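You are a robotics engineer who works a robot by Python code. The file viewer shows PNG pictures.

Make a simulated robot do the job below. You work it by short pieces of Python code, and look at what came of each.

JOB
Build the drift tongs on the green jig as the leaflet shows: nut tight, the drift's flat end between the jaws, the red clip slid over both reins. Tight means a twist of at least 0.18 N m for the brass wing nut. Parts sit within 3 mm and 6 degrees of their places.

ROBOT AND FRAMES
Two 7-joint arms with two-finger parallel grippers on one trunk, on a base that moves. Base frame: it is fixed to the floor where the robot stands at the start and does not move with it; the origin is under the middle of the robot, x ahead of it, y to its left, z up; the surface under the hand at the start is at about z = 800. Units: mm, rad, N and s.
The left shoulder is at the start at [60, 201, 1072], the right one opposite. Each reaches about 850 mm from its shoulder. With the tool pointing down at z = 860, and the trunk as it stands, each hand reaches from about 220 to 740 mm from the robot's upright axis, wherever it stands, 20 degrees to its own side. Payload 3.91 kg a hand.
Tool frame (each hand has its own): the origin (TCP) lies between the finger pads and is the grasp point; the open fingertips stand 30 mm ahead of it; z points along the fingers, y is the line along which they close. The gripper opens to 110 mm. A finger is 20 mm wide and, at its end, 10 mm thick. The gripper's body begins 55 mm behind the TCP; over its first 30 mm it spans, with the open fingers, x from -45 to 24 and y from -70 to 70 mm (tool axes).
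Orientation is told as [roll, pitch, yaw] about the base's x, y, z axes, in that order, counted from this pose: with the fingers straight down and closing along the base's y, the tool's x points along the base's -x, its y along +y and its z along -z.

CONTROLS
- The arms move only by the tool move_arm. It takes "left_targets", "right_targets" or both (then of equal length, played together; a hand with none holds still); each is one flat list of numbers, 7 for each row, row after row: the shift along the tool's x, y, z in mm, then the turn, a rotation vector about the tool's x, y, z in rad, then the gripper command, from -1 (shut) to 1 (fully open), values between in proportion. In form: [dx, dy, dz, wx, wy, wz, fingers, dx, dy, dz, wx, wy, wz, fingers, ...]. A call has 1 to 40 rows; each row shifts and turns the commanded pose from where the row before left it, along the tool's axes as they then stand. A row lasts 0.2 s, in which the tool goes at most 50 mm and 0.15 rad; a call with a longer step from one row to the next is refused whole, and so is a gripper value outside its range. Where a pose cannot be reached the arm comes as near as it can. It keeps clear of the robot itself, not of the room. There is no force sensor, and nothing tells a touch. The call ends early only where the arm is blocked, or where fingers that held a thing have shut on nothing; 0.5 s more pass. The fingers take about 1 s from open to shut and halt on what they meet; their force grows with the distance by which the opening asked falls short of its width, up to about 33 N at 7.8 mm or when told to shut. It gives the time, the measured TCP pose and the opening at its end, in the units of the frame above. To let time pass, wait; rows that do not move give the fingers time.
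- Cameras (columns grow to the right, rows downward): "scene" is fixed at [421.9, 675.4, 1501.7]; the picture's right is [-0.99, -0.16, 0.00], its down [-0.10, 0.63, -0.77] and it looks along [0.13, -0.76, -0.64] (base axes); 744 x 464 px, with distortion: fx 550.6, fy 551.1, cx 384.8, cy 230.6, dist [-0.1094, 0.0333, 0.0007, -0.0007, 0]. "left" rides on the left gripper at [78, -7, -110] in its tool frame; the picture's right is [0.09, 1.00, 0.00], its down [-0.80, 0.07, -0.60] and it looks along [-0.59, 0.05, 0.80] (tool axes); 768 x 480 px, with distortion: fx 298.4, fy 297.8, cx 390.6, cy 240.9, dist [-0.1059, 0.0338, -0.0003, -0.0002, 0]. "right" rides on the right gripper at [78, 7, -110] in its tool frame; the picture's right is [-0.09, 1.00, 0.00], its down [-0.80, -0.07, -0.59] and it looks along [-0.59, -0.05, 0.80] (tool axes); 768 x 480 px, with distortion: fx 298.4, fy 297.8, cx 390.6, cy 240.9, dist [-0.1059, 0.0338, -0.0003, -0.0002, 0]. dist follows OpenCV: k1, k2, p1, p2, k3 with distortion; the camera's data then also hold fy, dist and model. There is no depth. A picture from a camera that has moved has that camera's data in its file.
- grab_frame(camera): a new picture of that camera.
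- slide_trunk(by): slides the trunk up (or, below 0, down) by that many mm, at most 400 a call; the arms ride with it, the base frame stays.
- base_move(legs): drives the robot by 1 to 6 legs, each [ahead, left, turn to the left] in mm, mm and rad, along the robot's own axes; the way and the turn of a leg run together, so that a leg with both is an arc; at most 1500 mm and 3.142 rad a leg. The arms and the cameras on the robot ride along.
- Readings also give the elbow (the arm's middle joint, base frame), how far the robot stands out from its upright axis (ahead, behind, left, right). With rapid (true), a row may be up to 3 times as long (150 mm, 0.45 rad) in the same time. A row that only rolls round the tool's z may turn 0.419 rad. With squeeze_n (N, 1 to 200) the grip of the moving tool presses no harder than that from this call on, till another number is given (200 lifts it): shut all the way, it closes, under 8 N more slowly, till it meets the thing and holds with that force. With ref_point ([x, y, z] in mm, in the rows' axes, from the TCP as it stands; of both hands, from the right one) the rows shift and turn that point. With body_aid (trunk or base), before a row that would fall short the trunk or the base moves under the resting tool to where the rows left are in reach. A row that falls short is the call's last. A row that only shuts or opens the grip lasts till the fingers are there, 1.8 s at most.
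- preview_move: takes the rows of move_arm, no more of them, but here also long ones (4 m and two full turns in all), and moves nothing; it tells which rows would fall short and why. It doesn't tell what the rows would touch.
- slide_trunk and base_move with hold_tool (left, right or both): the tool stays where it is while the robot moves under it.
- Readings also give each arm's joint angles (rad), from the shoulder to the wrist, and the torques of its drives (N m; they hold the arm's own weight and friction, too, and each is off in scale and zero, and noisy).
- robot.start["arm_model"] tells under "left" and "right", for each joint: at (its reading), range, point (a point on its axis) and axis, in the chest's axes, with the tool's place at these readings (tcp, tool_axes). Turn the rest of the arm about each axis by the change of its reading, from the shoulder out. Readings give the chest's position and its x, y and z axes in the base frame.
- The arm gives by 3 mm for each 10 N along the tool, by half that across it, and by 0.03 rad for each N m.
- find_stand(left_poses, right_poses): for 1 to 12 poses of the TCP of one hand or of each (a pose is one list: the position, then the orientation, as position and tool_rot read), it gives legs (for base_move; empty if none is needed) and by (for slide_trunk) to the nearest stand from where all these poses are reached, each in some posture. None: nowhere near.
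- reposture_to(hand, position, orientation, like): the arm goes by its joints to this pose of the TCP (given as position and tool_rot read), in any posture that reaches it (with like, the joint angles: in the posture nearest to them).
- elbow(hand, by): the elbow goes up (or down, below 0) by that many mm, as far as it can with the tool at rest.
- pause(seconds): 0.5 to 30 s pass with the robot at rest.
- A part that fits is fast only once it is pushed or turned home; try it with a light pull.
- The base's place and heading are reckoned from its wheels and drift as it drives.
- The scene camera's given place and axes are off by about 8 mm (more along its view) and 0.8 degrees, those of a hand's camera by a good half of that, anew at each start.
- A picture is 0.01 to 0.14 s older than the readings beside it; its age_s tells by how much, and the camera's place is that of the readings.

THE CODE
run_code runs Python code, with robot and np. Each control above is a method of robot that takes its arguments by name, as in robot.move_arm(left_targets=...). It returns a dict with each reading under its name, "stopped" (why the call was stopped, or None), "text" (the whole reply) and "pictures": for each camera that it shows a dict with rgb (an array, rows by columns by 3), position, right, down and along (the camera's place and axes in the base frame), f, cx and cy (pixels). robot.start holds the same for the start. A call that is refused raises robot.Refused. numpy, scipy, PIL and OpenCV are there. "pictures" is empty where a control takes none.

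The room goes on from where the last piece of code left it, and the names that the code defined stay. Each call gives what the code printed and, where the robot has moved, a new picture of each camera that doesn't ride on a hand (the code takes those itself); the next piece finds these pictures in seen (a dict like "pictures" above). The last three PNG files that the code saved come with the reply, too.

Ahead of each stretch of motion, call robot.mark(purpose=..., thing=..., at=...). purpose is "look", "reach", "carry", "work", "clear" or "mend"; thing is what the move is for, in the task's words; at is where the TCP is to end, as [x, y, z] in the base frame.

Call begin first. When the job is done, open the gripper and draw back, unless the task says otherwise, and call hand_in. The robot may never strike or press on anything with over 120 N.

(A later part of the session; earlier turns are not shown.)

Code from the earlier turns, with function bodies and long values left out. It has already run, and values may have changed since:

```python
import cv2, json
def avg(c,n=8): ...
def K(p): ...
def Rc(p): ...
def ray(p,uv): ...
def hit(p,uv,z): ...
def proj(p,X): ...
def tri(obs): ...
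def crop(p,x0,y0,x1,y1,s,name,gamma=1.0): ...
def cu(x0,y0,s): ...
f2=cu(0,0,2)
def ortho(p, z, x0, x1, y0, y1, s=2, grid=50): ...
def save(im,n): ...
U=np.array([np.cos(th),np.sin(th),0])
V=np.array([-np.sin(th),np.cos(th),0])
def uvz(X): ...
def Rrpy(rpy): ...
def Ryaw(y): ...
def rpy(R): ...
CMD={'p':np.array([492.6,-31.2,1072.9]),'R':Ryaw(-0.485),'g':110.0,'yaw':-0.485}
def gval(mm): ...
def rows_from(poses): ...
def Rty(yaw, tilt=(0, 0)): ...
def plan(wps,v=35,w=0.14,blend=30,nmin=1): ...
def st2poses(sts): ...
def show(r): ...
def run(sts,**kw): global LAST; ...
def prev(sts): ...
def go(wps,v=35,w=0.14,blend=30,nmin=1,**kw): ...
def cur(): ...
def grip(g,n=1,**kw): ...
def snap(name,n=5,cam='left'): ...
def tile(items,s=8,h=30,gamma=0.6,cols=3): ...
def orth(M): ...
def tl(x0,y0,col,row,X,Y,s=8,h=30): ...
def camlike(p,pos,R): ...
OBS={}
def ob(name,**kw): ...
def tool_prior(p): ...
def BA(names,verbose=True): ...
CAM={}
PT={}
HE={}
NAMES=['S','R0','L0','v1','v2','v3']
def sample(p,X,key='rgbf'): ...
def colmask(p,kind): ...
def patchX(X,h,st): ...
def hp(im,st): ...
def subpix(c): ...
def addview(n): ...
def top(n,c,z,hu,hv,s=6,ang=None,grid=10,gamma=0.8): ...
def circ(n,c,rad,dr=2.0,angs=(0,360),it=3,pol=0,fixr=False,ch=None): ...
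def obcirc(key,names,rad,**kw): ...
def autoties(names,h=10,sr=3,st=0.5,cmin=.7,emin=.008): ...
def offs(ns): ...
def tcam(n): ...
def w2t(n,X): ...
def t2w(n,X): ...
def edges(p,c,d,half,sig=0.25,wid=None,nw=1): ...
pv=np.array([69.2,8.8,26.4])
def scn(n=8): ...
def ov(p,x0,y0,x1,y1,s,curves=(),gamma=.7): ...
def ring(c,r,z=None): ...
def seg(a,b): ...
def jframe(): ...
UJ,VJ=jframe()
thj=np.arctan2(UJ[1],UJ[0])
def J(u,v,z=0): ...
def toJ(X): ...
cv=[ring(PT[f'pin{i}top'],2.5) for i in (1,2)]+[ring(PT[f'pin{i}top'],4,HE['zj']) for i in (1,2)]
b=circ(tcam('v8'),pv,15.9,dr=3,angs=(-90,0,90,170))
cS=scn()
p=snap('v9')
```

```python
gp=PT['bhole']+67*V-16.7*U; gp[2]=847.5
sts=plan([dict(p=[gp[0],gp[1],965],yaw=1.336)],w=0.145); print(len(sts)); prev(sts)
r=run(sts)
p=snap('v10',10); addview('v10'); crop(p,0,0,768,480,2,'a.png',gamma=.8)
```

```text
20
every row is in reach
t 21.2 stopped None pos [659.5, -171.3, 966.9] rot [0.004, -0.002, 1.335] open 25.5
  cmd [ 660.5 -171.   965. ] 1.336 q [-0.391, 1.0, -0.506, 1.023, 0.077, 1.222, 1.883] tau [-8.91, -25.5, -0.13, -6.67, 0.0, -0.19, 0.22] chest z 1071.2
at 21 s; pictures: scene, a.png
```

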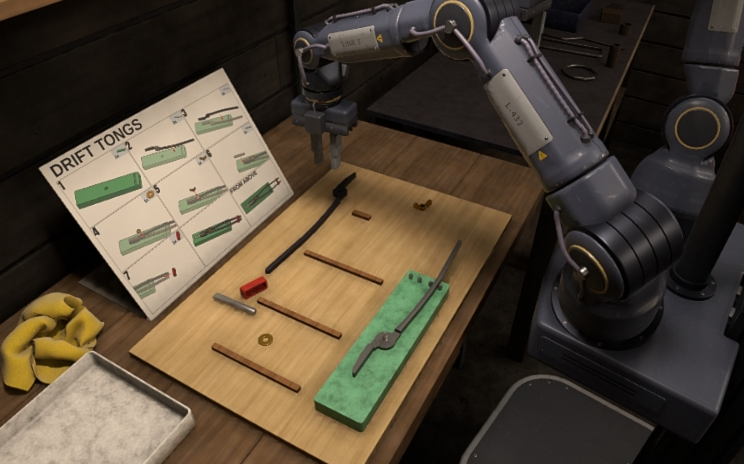

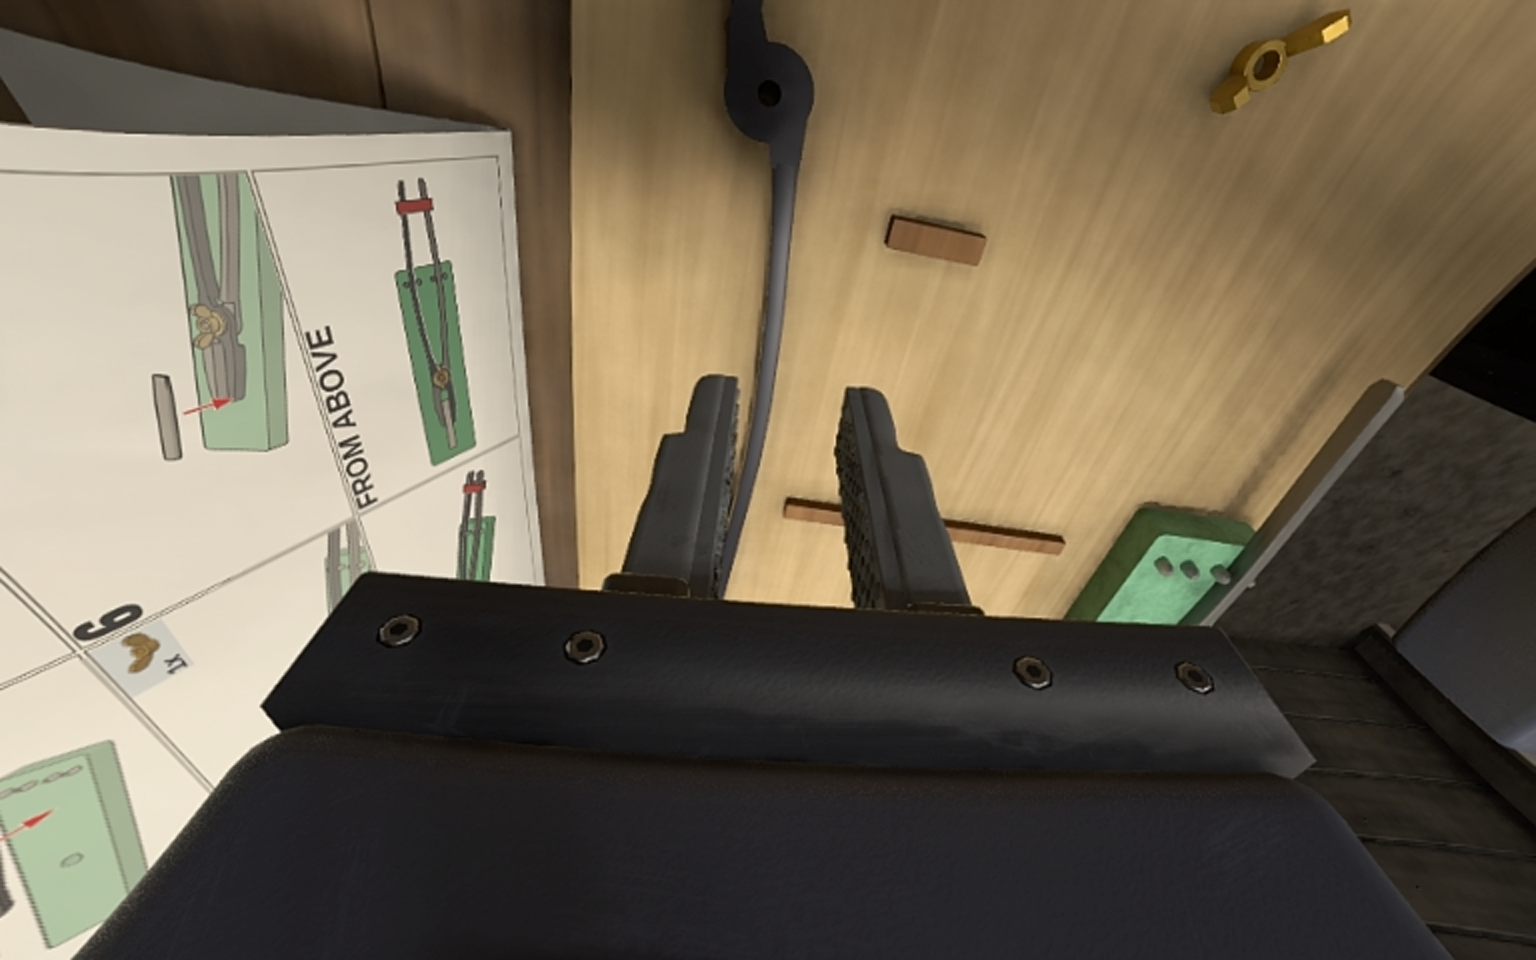

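```python
NAMES.append('v10')
OBS['bhole']={'v1':OBS['bhole']['v1'],'R0':OBS['bhole']['R0'],'L0':OBS['bhole']['L0'],'S':OBS['bhole']['S'],'v10':f2(769,93)}
ob('block',v10=f2(937,241))
ob('pin4top',v10=f2(1167,570)); ob('pin3top',v10=f2(1194,574)); ob('pin2top',v10=f2(1227,578))
ob('pin1top',v9=f2(593,263));ob('pin2top',v9=f2(631,296));ob('sheetNR',v9=f2(291,556))
obcirc('washer',['v9'],12.0,dr=3)
ob('lfBR',v10=f2(510,130),S=f2(588,386)); ob('lfBL',v2=f2(1358,376),S=f2(302,640))
BA(NAMES,False); autoties(NAMES); BA(NAMES); offs(['v9','v10'])
crop(CAM['v10'],50,60,290,300,5,'a.png')
save(np.vstack([top(n,PT['bhole']+90*V,z,30,130,s=6,gamma=.6) for n,z in [('v10',827.5),('v10',821)]]),'b.png')
```

```text
washer v9 [0.2  0.27] 12.06 0.13
ties 83 9
handeye [-1.14 -1.66  5.5   2.01 -2.04 -5.41 -0.4   0.79] sd [0.3  0.17 0.47 0.64 0.77 1.17] zs,zj [814.55 839.55] 0.47
S [-13.3  13.5   4.5  -4.9  13.8   5.4] 41 med px 0.09
R0 [ 2.6  3.   1.   8.4  5.  -3.3] 39 med px 0.13
L0 [-0.1  2.2 -0.1  0.8  1.2  6.5] 47 med px 0.08
v1 [-0.1 -0.1 -0.1 -0.6  0.  -0.8] 52 med px 0.1
v2 [-0.   0.2  0.1 -0.1 -2.4  0.7] 51 med px 0.1
v3 [-0.2  0.3  0.3  0.4  0.1 -0.5] 27 med px 0.1
v4 [0.1 0.2 0.2 0.  0.8 0.9] 14 med px 0.1
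v6 [ 0.  -0.5  0.3  0.1  1.9  1. ] 25 med px 0.08
v7 [ 0.2 -0.8 -0.2  0.1  0.2 -0.3] 19 med px 0.08
v8 [ 0.4 -0.  -0.7  1.2  0.8 -0.6] 16 med px 0.07
v9 [-0.1  0.5 -0.2  0.2 -0.8  1.5] 38 med px 0.07
v10 [-0.5 -0.1  0.4  0.4  2.6 -2.1] 14 med px 0.14
hole [490.9 153.1 839.5]
washer [681.9 164.9 816.6]
pin4top [470.7   6.7 847.2]
pin3top [454.6  12.3 847.6]
pin2top [434.8  18.7 847.9]
pin1top [418.6  24.4 848.3]
bhole [ 654.9 -239.4  826.6]
studtop [617.1 184.1 842.7]
sheetFR [ 685.4 -374.4  814.5]
sheetNL [493.7 362.  814.5]
block [ 595.2 -177.2  820.5]
sheetNR [ 290.8 -241.6  814.5]
sheetFL [888.1 228.8 814.6]
boss [617.  184.1 827.9]
lfBR [ 759.1 -242.7  805.6]
lfBL [890.3 155.2 805.2]
v9 [488.4  40.7 960.1] off [-1.57  0.69  0.12] [ 2.5 -0.3  1.8]
v10 [ 659.  -171.1  966.2] off [-1.51 -0.15  1.24] [ 2.6  4.6 -3.1]
at 21 s; pictures: a.png, b.png
```

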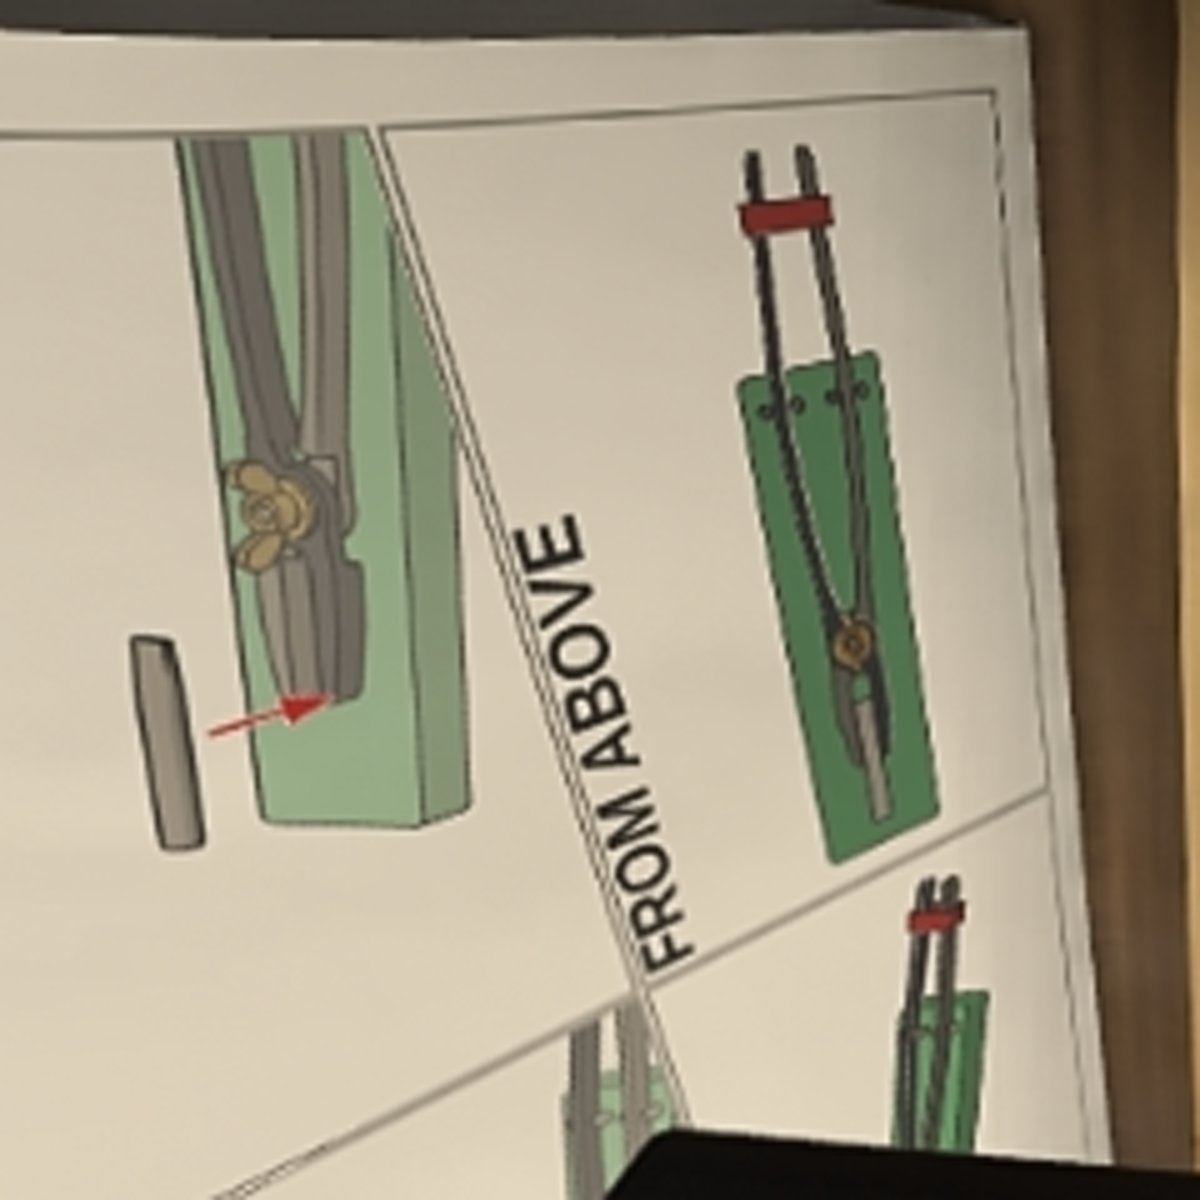

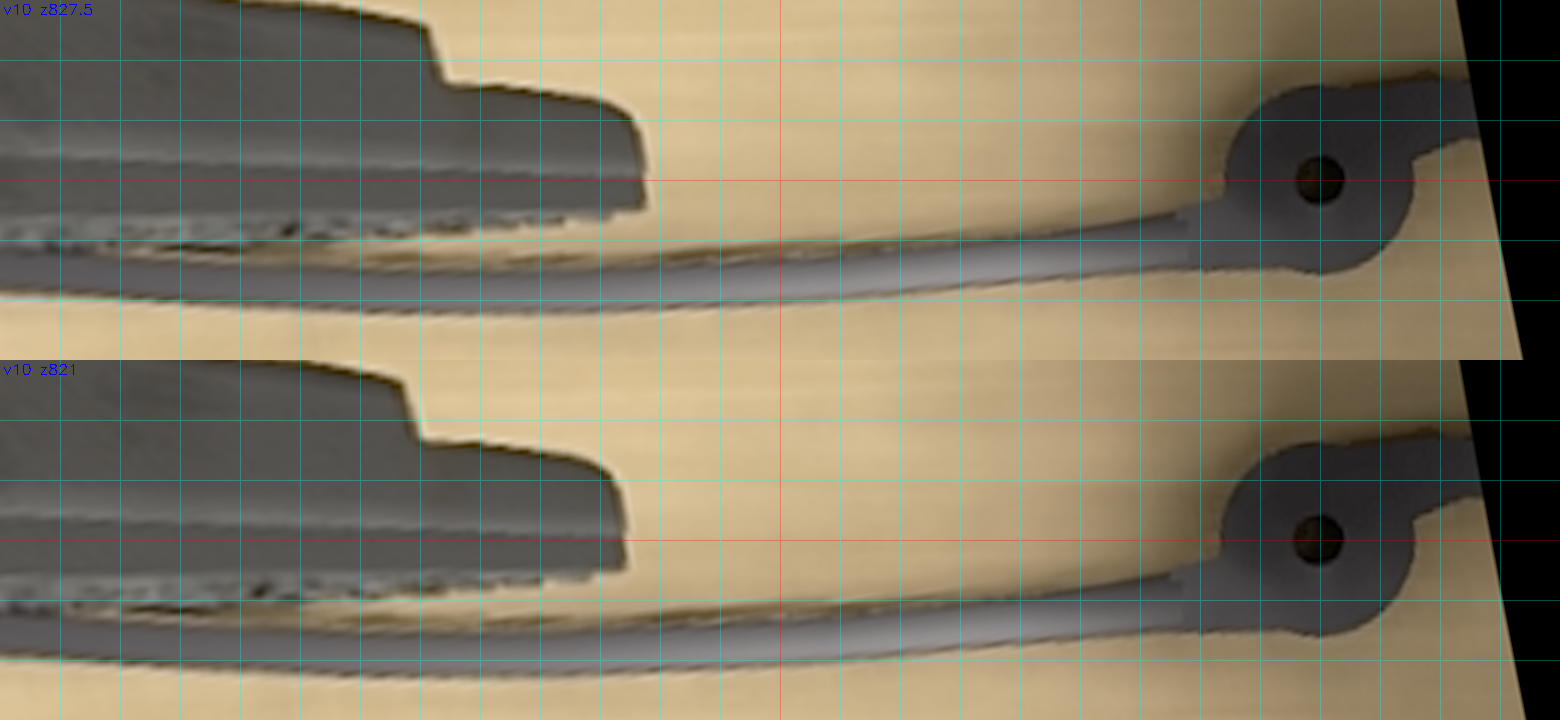

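```python
gp=PT['bhole']+67*V-15.3*U; gp[2]=847.6
off=np.array([-1.5,-0.1,1.2])
robot.mark(purpose='reach',thing='black half of the tongs',at=gp.tolist())
r=go([dict(p=gp-off,yaw=1.337)],v=28)
p=snap('v11',10); addview('v11'); crop(p,0,0,768,480,2,'a.png',gamma=.8)
NAMES.append('v11'); obcirc('bhole',['v10','v11'],4.2,dr=2,pol=1); autoties(NAMES); BA(NAMES,False); offs(['v10','v11']); print(PT['bhole'],HE['zs'])
for x in (40,25,10,0,-10,-40,-60): print(x,edges(tcam('v11'),[x,0,26.5],[0,1,0],9))
bb=w2t('v11',PT['bhole']); print(bb,circ(tcam('v11'),bb,16,angs=(10,80,190,260)))
```

```text
t 23.0 stopped None pos [661.6, -170.2, 846.9] rot [0.006, -0.003, 1.341] open 25.5
  cmd [ 663.4 -170.9  846.4] 1.337 q [-0.309, 1.182, -0.478, 1.061, 0.11, 0.99, 1.869] tau [-9.92, -27.13, -0.47, -5.95, 0.11, -0.21, 0.21] chest z 1071.2
bhole v10 [-0.1   0.04] 4.22 0.05
bhole v11 [-0.18  0.07] 4.21 0.05
ties 86 9
v10 [ 658.9 -171.1  966.7] off [-1.61 -0.08  1.66] [ 2.6  3.4 -2.8]
v11 [ 662.  -170.7  846.7] off [-1.38  0.24  0.29] [3.  3.6 3.5]
[ 654.87728024 -239.49270559  826.41717334] 814.6525449773894
40 [(-6.05, 50), (-5.35, 43), (4.35, 55)]
25 [(-4.65, 32), (-3.95, 24), (3.95, 68)]
10 [(-5.35, 16), (-4.65, 38), (-4.0, 39), (4.25, 59)]
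0 [(-4.05, 33), (4.05, 112)]
-10 [(-6.2, 30), (3.3, 35), (4.2, 122)]
-40 [(-7.55, 112), (-4.95, 69), (3.2, 142)]
-60 [(-8.65, 64), (-6.85, 87), (-5.8, 70), (2.35, 168)]
[68.67034891 -8.83769724 20.09830582] (array([68.61355548, -9.00046715, 20.09830582]), 16.08, 0.05)
at 23 s; pictures: scene, a.png
```

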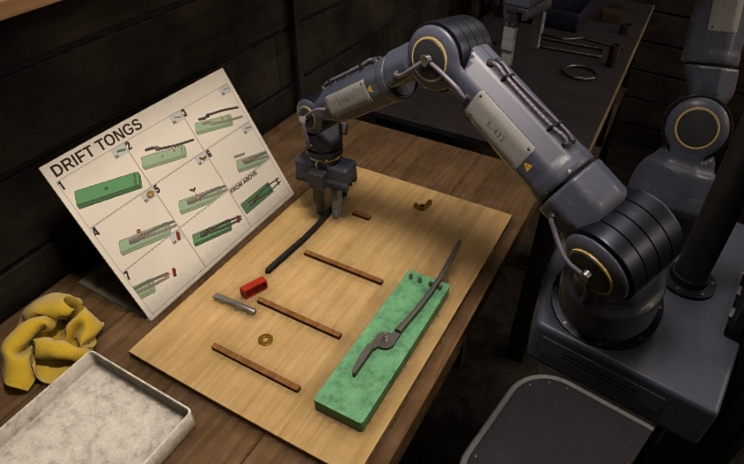

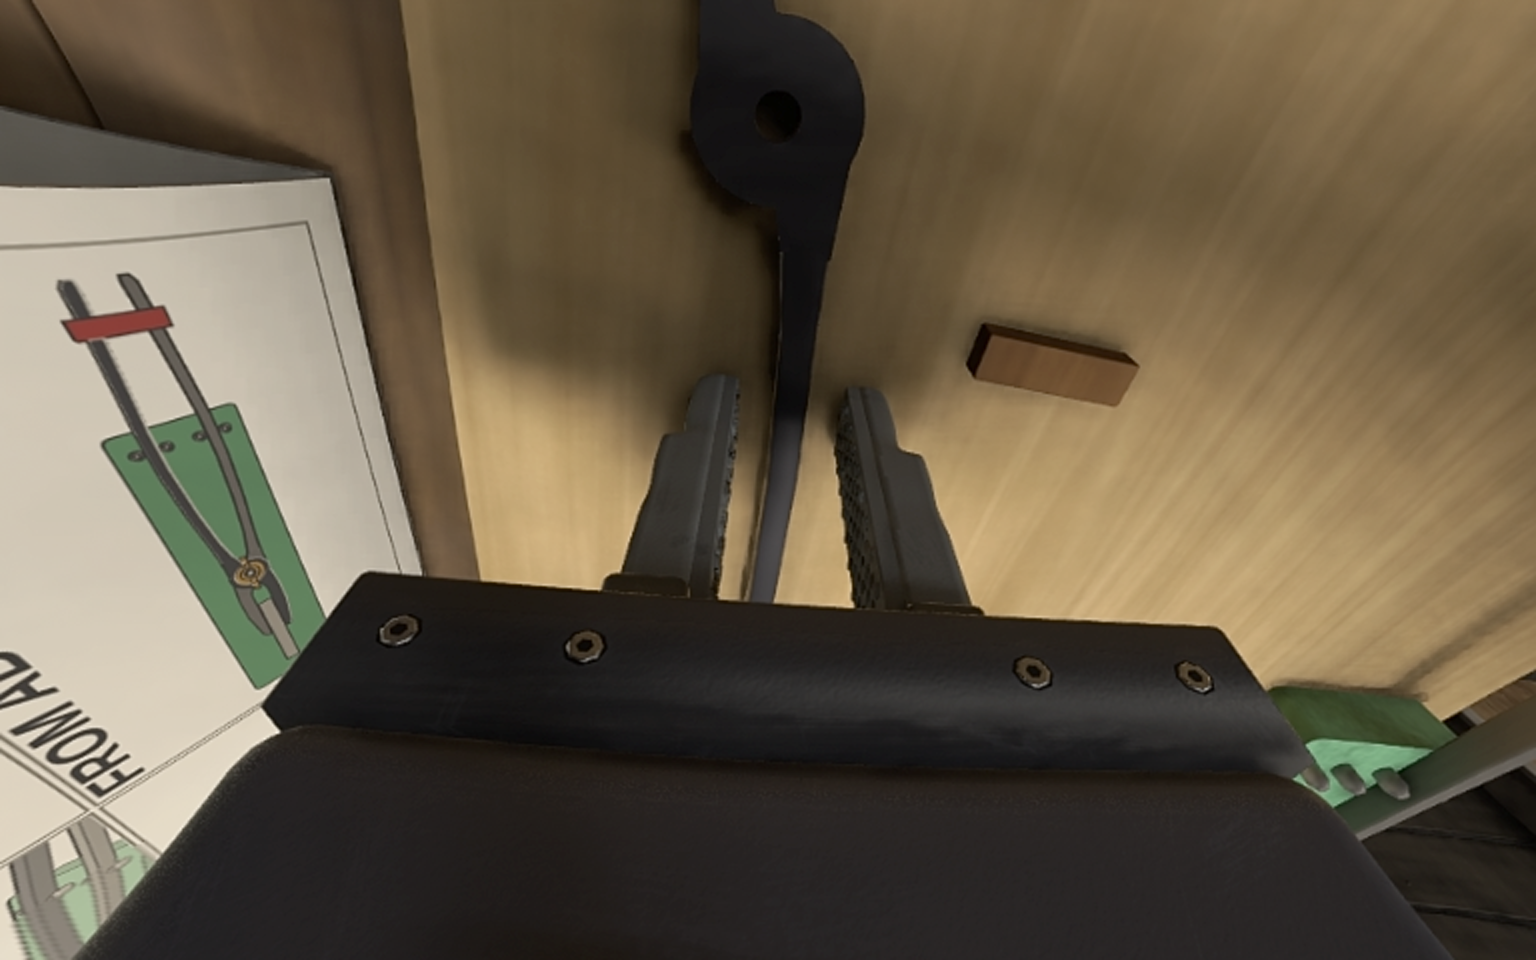

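```python
r=grip(0)
p=snap('v12'); b=circ(tcam('v12'),bb,16,angs=(10,80,190,260)); print(b)
UJ,VJ=jframe(); thj=np.arctan2(UJ[1],UJ[0])
stud=t2w('v8',[69.245,8.746,26.4]); print(toJ(stud))
yaw=-1.801
tp=stud-Ryaw(yaw)@b[0]; tp[2]=846.7-HE['zs']+HE['zj']
robot.mark(purpose='carry',thing='black half of the tongs',at=tp.tolist())
off=np.array([-1.0,-0.6,0.5])
p0=CMD['p'].copy()
sts=plan([dict(dp=[0,0,40]),dict(p=p0-85*U+35*V+[0,0,75],yaw=0.8),dict(p=tp-off+[0,0,48],yaw=yaw),dict(p=tp-off+[0,0,22])],blend=20,v=30,w=0.14)
tips=np.array([q+Q@[-203,-20,33] for q,Q,g in st2poses(sts)]); print(len(sts),(tips@U).max()); prev(sts)
r=run(sts)
p=snap('v13',8); addview('v13'); crop(p,0,0,768,480,2,'a.png',gamma=.8)
NAMES.append('v13'); autoties(NAMES); BA(NAMES,False); offs(['v13'])
b=circ(tcam('v13'),bb,16,angs=(10,80,190,260)); print(b,toJ(t2w('v13',b[0])))
save(ov(CAM['v13'],330,0,450,120,9,gamma=.5),'b.png')
```

```text
t 24.0 stopped None pos [662.0, -171.5, 846.1] rot [0.006, -0.003, 1.341] open 7.4
  cmd [ 663.4 -170.9  846.4] 1.337 q [-0.309, 1.183, -0.478, 1.056, 0.11, 0.993, 1.871] tau [-9.45, -26.93, -0.48, -6.13, 0.09, -0.18, 0.22] chest z 1071.2
(array([67.94494157, -8.71293859, 20.09830582]), 16.0, 0.05)
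[-0.28 -0.38  6.46]
26 746.3981104793862
every row is in reach
t 29.6 stopped None pos [484.6, 84.9, 895.8] rot [0.0, 0.0, -1.795] open 7.3
  cmd [484.5  85.3 893.2] -1.801 q [0.25, 0.353, 0.0, 2.203, -0.637, 0.593, -1.026] tau [-5.18, -14.69, 2.1, -3.58, 0.04, -0.1, 0.19] chest z 1071.1
ties 89 9
v13 [484.2  84.9 895.1] off [-0.29 -0.45  1.87] [-0.4  0.5  4.1]
(array([67.93059528, -8.57897662, 20.09830582]), 16.02, 0.0) [ 0.2  -0.11 35.36]
at 30 s; pictures: scene, a.png, b.png
```

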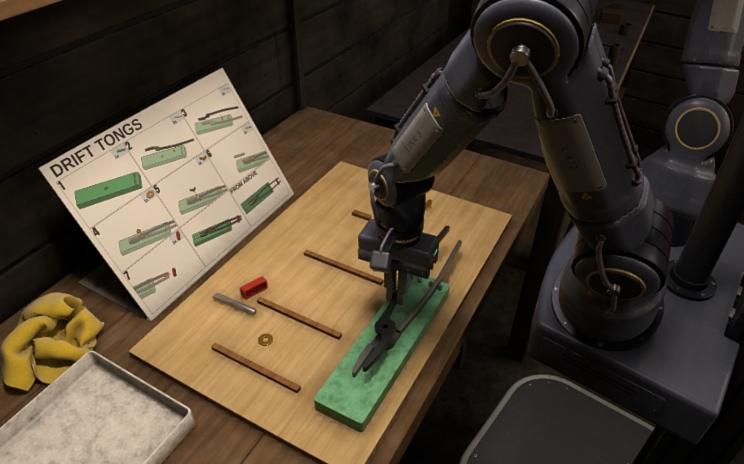

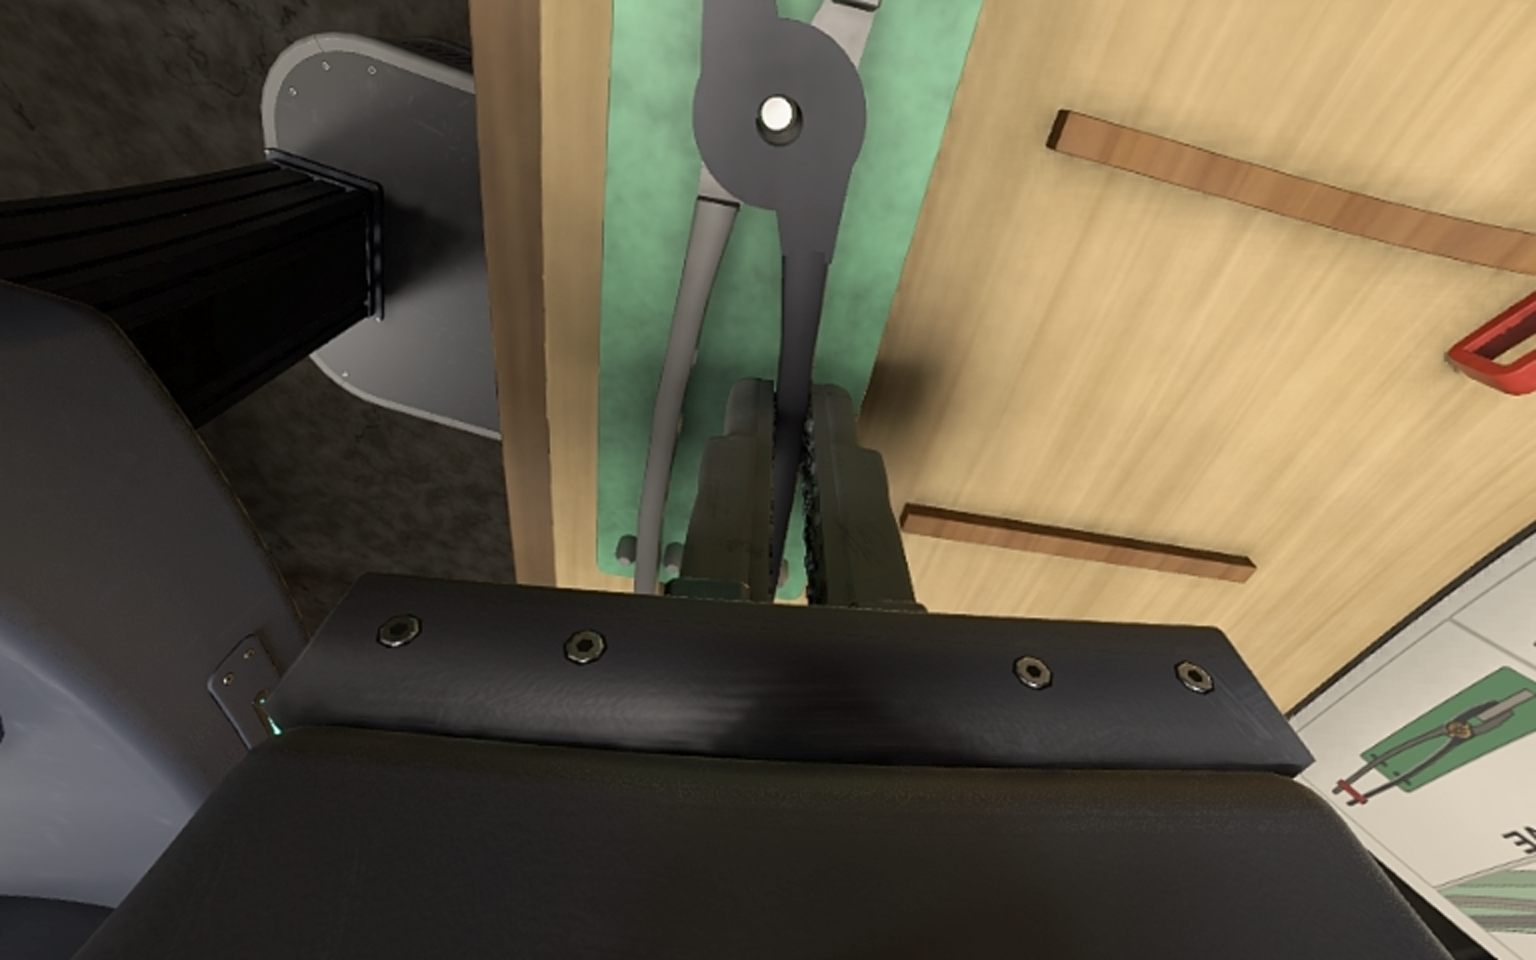

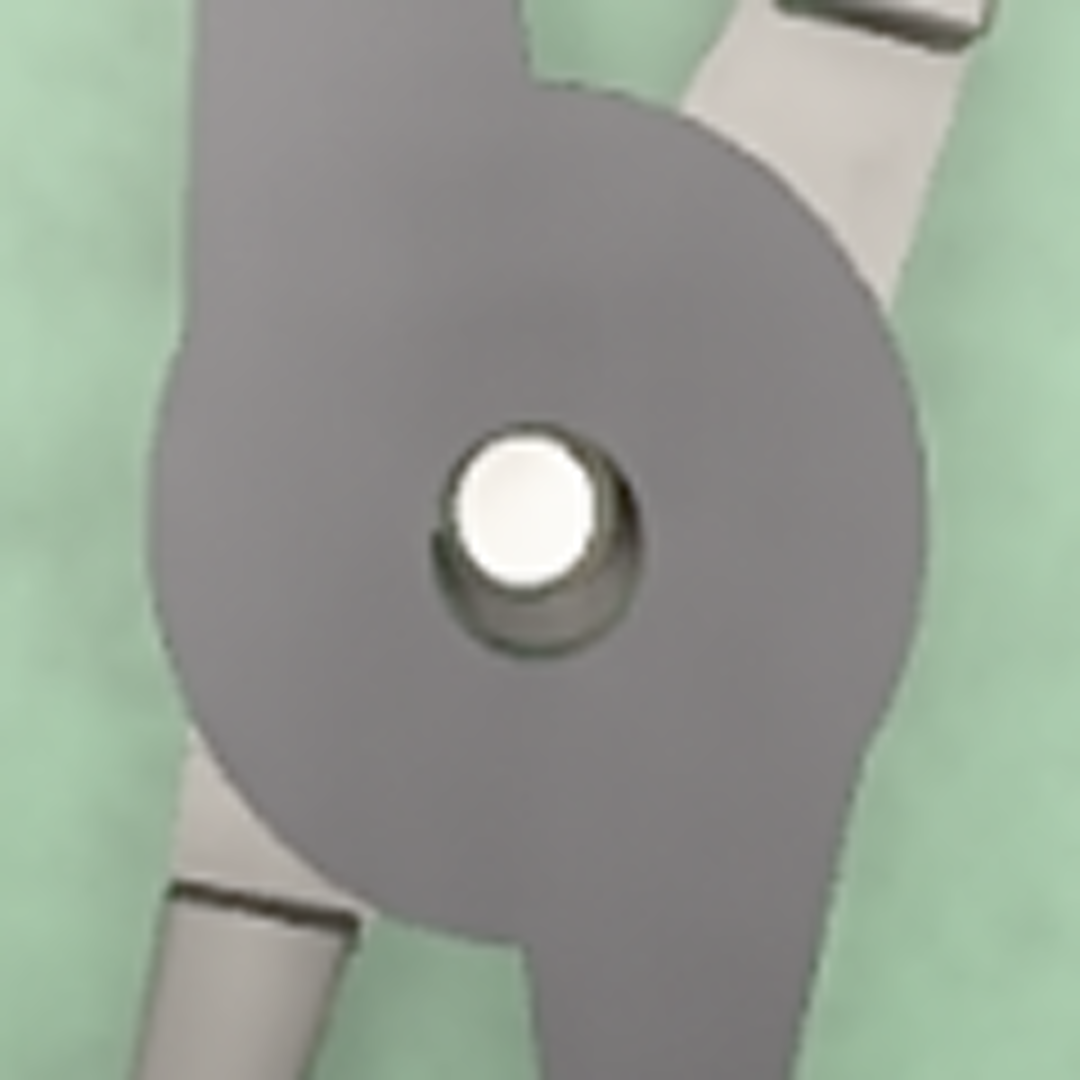

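```python
zst=HE['zj']+21.7
st,rr,e=circ('v13',np.r_[stud[:2],zst],3.05,dr=.9,pol=-1); print(toJ(st),rr,e)
eye=t2w('v13',b[0]); print('eye-stud',(toJ(eye)-toJ(st)))
for v in (-30,-45,-90,-105,-118): print(v,'black',edges(CAM['v13'],J(15,v,29.5),UJ,11),'\n    grey',edges(CAM['v13'],J(-15,v,6.5),-UJ,11))
print('grey -144',edges(CAM['v13'],J(-15,-144,6.5),-UJ,11))
for x in (40,25,-40,-50): print(x,edges(tcam('v11'),[x,0,26.5],[0,1,0],9),edges(tcam('v13'),[x,0,26.5],[0,1,0],9))
cS=scn(); save(np.vstack([top(cS,J(0,-90),z,45,190,s=4,ang=thj) for z in (HE['zj']+33,HE['zj']+10)]),'a.png')
```

```text
[-0.49  0.14 21.76] 3.03 0.04
eye-stud [ 0.69 -0.25 13.6 ]
-30 black [(-8.6, 106), (-7.7, 44), (1.3, 112)] 
    grey [(-8.35, 55), (-7.45, 54), (-5.8, 18), (0.7, 44), (1.75, 54)]
-45 black [(-5.95, 97), (-5.0, 31), (2.45, 108)] 
    grey [(-5.75, 36), (-4.85, 52), (-3.0, 13), (2.05, 37), (2.85, 51)]
-90 black [(6.55, 88), (9.35, 90), (10.1, 28)] 
    grey [(-10.6, 13), (-1.7, 25), (-0.15, 32), (1.4, 8), (6.4, 22), (7.65, 9)]
-105 black [(7.35, 143)] 
    grey [(-8.9, 31), (-0.5, 49), (0.5, 43), (7.05, 27), (7.95, 34)]
-118 black [(7.95, 99), (10.5, 76)] 
    grey [(-8.65, 58), (-7.3, 18), (0.4, 26), (1.55, 29), (8.15, 28), (9.05, 38)]
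grey -144 [(-6.9, 52), (-0.8, 34), (0.35, 42), (1.6, 64), (9.15, 80)]
40 [(-6.05, 50), (-5.35, 42), (4.35, 55)] [(-5.55, 134), (-4.7, 61), (4.6, 142)]
25 [(-4.65, 32), (-3.95, 24), (3.95, 68)] [(-4.3, 105), (-3.45, 41), (4.3, 135)]
-40 [(-7.5, 111), (-4.95, 69), (3.2, 141)] [(3.15, 133), (7.8, 41), (8.6, 154)]
-50 [(-7.7, 65), (-5.35, 48), (2.95, 158)] [(2.8, 70), (3.85, 28), (4.9, 96)]
at 30 s; pictures: a.png
```

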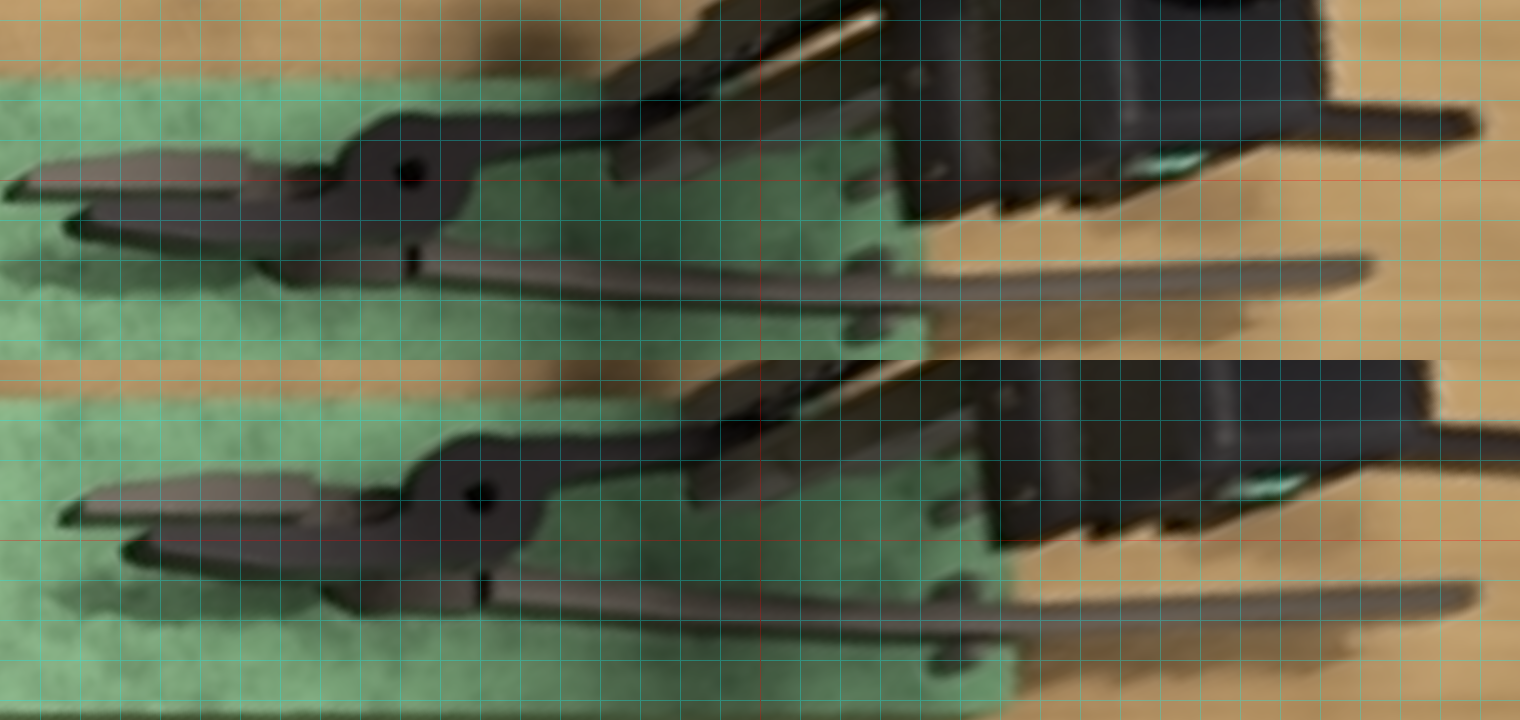

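```python
r=go([dict(dp=-0.37*UJ+0.25*VJ+[0,0,-6],yaw=CMD['yaw']+0.004)],v=5)
def newview(n,k=6,contact=False,ba=True):
    p=snap(n,k); p['contact']=contact; addview(n)
    if ba:
        if n not in NAMES: NAMES.append(n)
        autoties(NAMES); BA(NAMES,False); offs([n])
    return CAM[n]
newview('v14')
b=circ(tcam('v14'),bb,16,angs=(10,80,190,260)); eye=t2w('v14',b[0])
st,rr,e=circ('v14',np.r_[stud[:2],zst],3.05,dr=.9,pol=-1); print(b,toJ(st),rr,e,'eye-stud',(toJ(eye)-toJ(st)))
for v in (-105,-118): print(v,'black',edges(CAM['v14'],J(15,v,23.5),UJ,11))
```

```text
t 30.5 stopped None pos [484.9, 84.5, 889.8] rot [0.0, 0.002, -1.795] open 7.3
  cmd [484.2  85.7 887.2] -1.797 q [0.248, 0.372, -0.009, 2.204, -0.654, 0.572, -1.012] tau [-5.16, -14.66, 2.13, -3.36, 0.01, -0.19, 0.27] chest z 1071.1
ties 93 9
v14 [484.1  85.  888.7] off [-0.12 -0.67  1.51] [ 0.5 -0.  -0.2]
(array([67.95283205, -8.55997291, 20.09830582]), 16.02, 0.04) [-0.43  0.09 21.81] 3.03 0.0 eye-stud [ 0.58 -0.05  7.3 ]
-105 black [(7.2, 135)]
-118 black [(7.85, 85), (9.4, 55)]
at 31 s; pictures: scene
```

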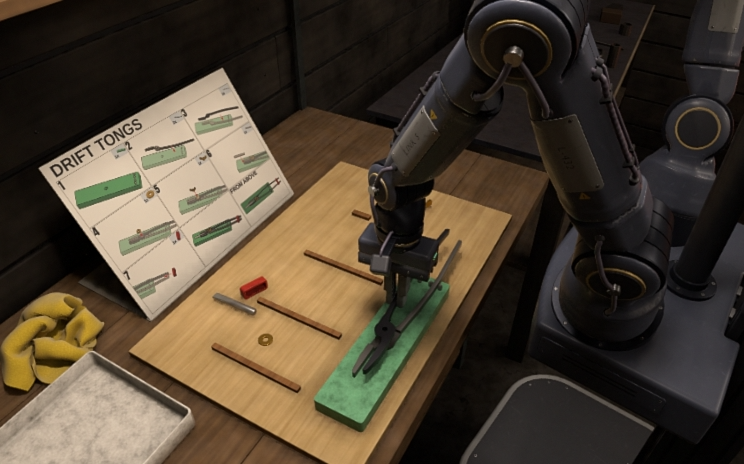

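```python
r=go([dict(dp=-0.3*UJ+[0,0,-1.5],yaw=CMD['yaw']+0.003),dict(dp=[0,0,-15.3])],v=4,blend=1)
newview('v15',contact=True)
b=circ(tcam('v15'),bb,16,angs=(10,80,190,260)); eye=t2w('v15',b[0])
st,rr,e=circ('v15',np.r_[stud[:2],zst],3.05,dr=.9,pol=-1); print(b,toJ(eye),toJ(st),rr,e,'eye-stud',(toJ(eye)-toJ(st)))
crop(CAM['v15'],192,0,640,320,3,'a.png',gamma=.7)
cS=scn(); crop(cS,330,220,490,400,6,'b.png',gamma=.7)
```

```text
t 32.2 stopped None pos [482.7, 85.2, 872.7] rot [0.002, -0.001, -1.795] open 7.3
  cmd [483.9  85.8 870.4] -1.794 q [0.244, 0.424, -0.038, 2.213, -0.696, 0.51, -0.976] tau [-4.1, -16.06, 1.88, -1.79, 0.07, 0.06, 0.2] chest z 1071.1
ties 93 9
v15 [483.2  84.8 871.2] off [-0.79 -0.95  0.82] [-2.3  0.1 -1.7]
(array([67.97569689, -8.564591  , 20.09830582]), 16.03, 0.0) [-0.71 -0.5  11.39] [-0.3  -0.1  21.77] 3.01 0.04 eye-stud [ -0.41  -0.4  -10.38]
at 32 s; pictures: scene, a.png, b.png
```

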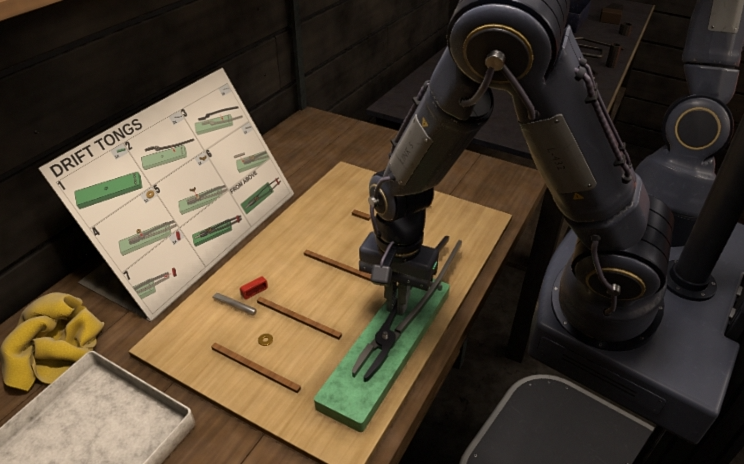

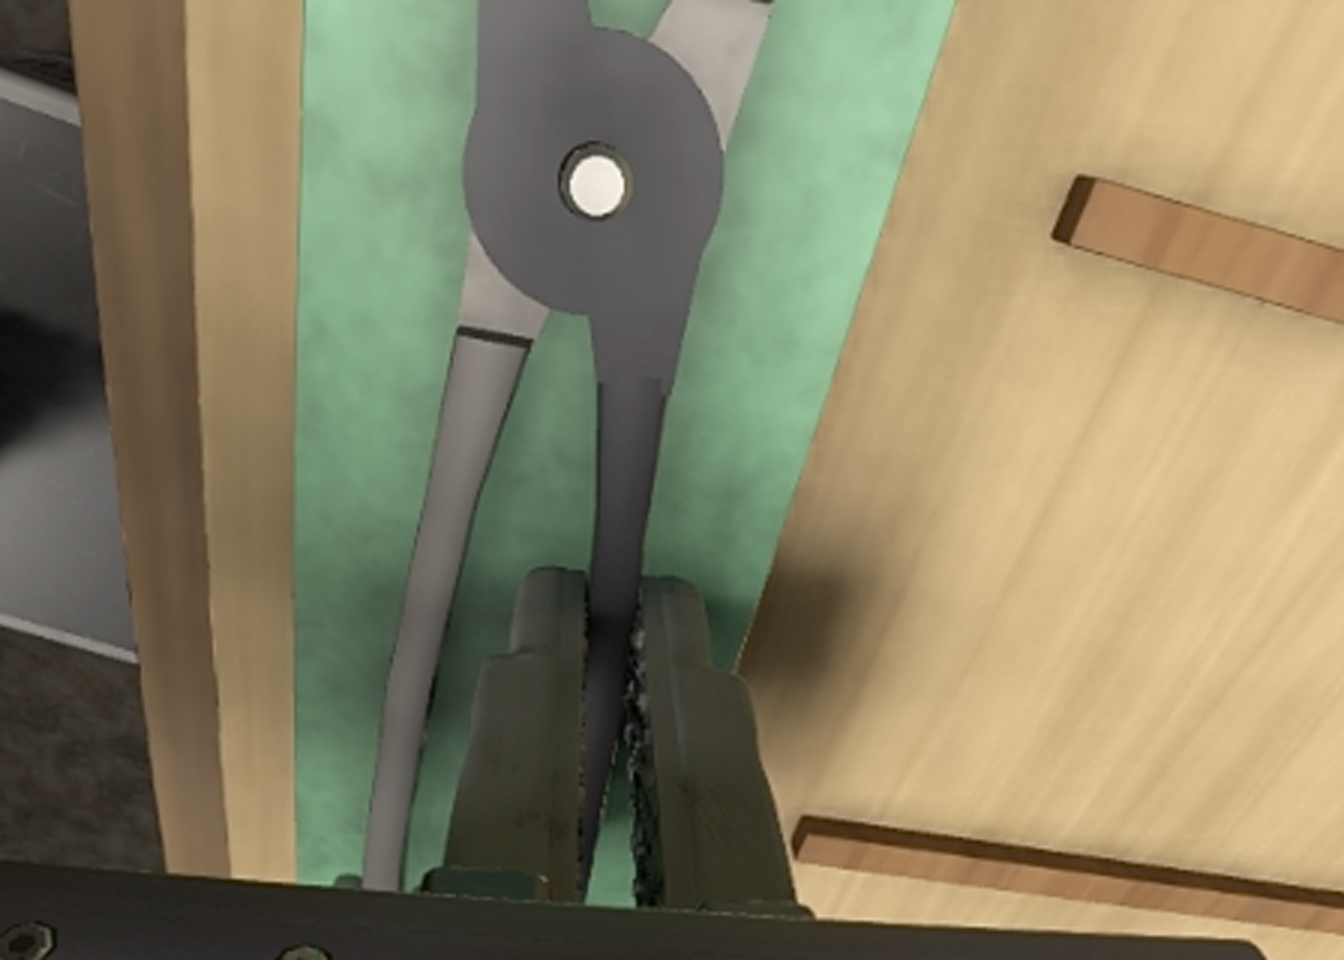

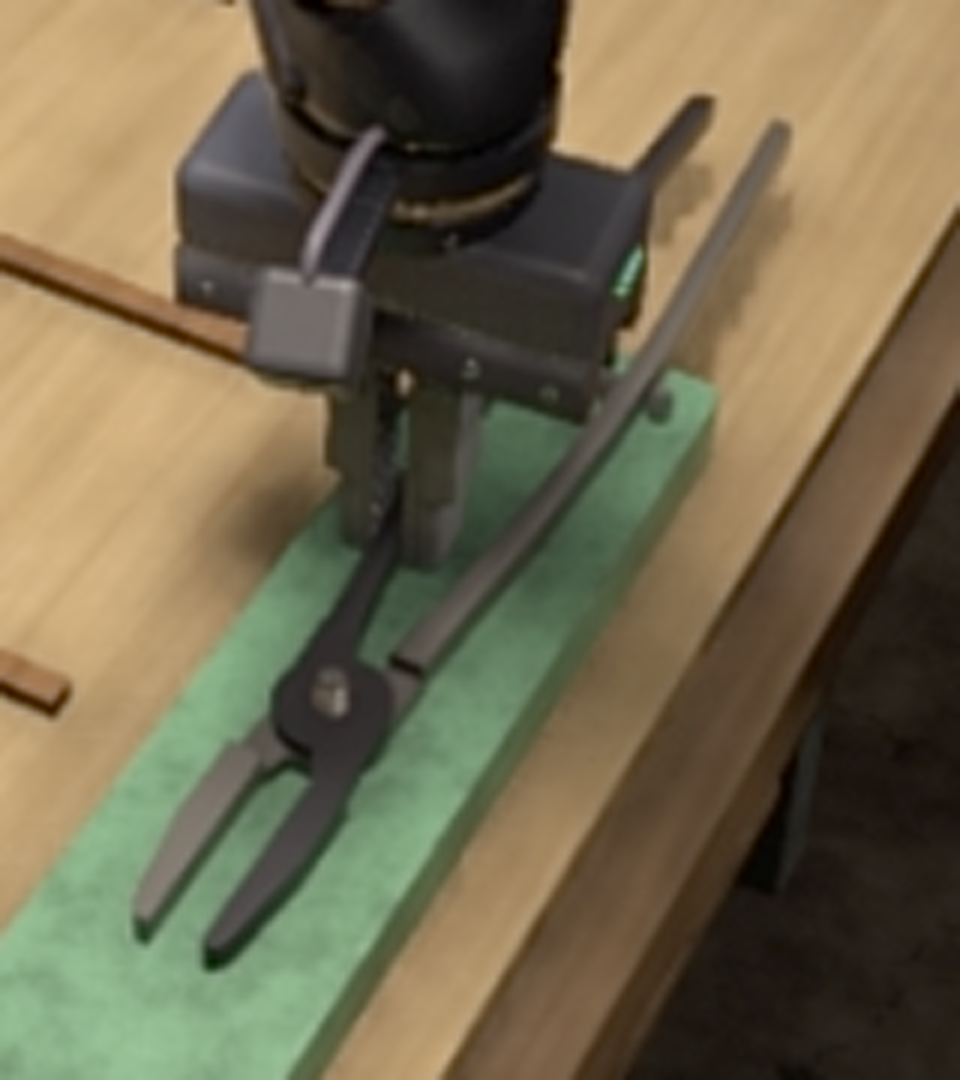

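```python
robot.mark(purpose='clear',thing='black half of the tongs',at=(CMD['p']+[0,0,35]).tolist())
r=grip(18)
W=PT['washer'].copy()
robot.mark(purpose='reach',thing='washer',at=[W[0],W[1],HE['zs']+30.3])
off=np.array([-1.3,-0.2,1.0])
r=go([dict(dp=[0,0,35]),dict(p=np.r_[W[:2],905]-off,yaw=-1.1,g=38),dict(p=np.r_[W[:2],HE['zs']+30+10]-off)],blend=20)
p=newview('v16'); obcirc('washer',['v16'],12.0,dr=3); BA(NAMES,False); offs(['v16']); print(PT['washer'],HE['zs'],w2t('v16',PT['washer']))
crop(p,0,0,768,480,2,'a.png',gamma=.8)
S3=scn(); save(np.vstack([top(S3,J(0,-90),z,45,190,s=4,ang=thj) for z in (HE['zj']+10,)]),'b.png')
```

```text
t 33.0 stopped None pos [483.0, 85.6, 871.4] rot [-0.001, -0.003, -1.796] open 18.5
  cmd [483.9  85.8 870.4] -1.794 q [0.246, 0.426, -0.04, 2.213, -0.696, 0.508, -0.976] tau [-5.13, -14.19, 1.84, -2.4, 0.03, 0.02, 0.25] chest z 1071.1
t 35.6 stopped None pos [679.9, 165.4, 854.3] rot [0.001, 0.005, -1.099] open 36.5
  cmd [683.1 165.3 853.6] -1.1 q [0.459, 0.724, -0.089, 1.459, -0.347, 0.81, -0.915] tau [-6.77, -24.22, 1.55, -4.54, -0.02, -0.16, 0.24] chest z 1071.1
ties 96 9
v16 [680.5 164.9 854.2] off [-2.59 -0.38  0.5 ] [ 3.7 -0.3 -0.9]
washer v16 [-0.67 -0.27] 12.68 0.53
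v16 [680.5 164.9 854.2] off [-2.59 -0.38  0.5 ] [ 3.7 -0.3 -0.9]
[681.95285526 165.2432608  816.7344266 ] 814.705521322726 [-0.50670164  1.36000312 37.42127237]
at 36 s; pictures: scene, a.png, b.png
```

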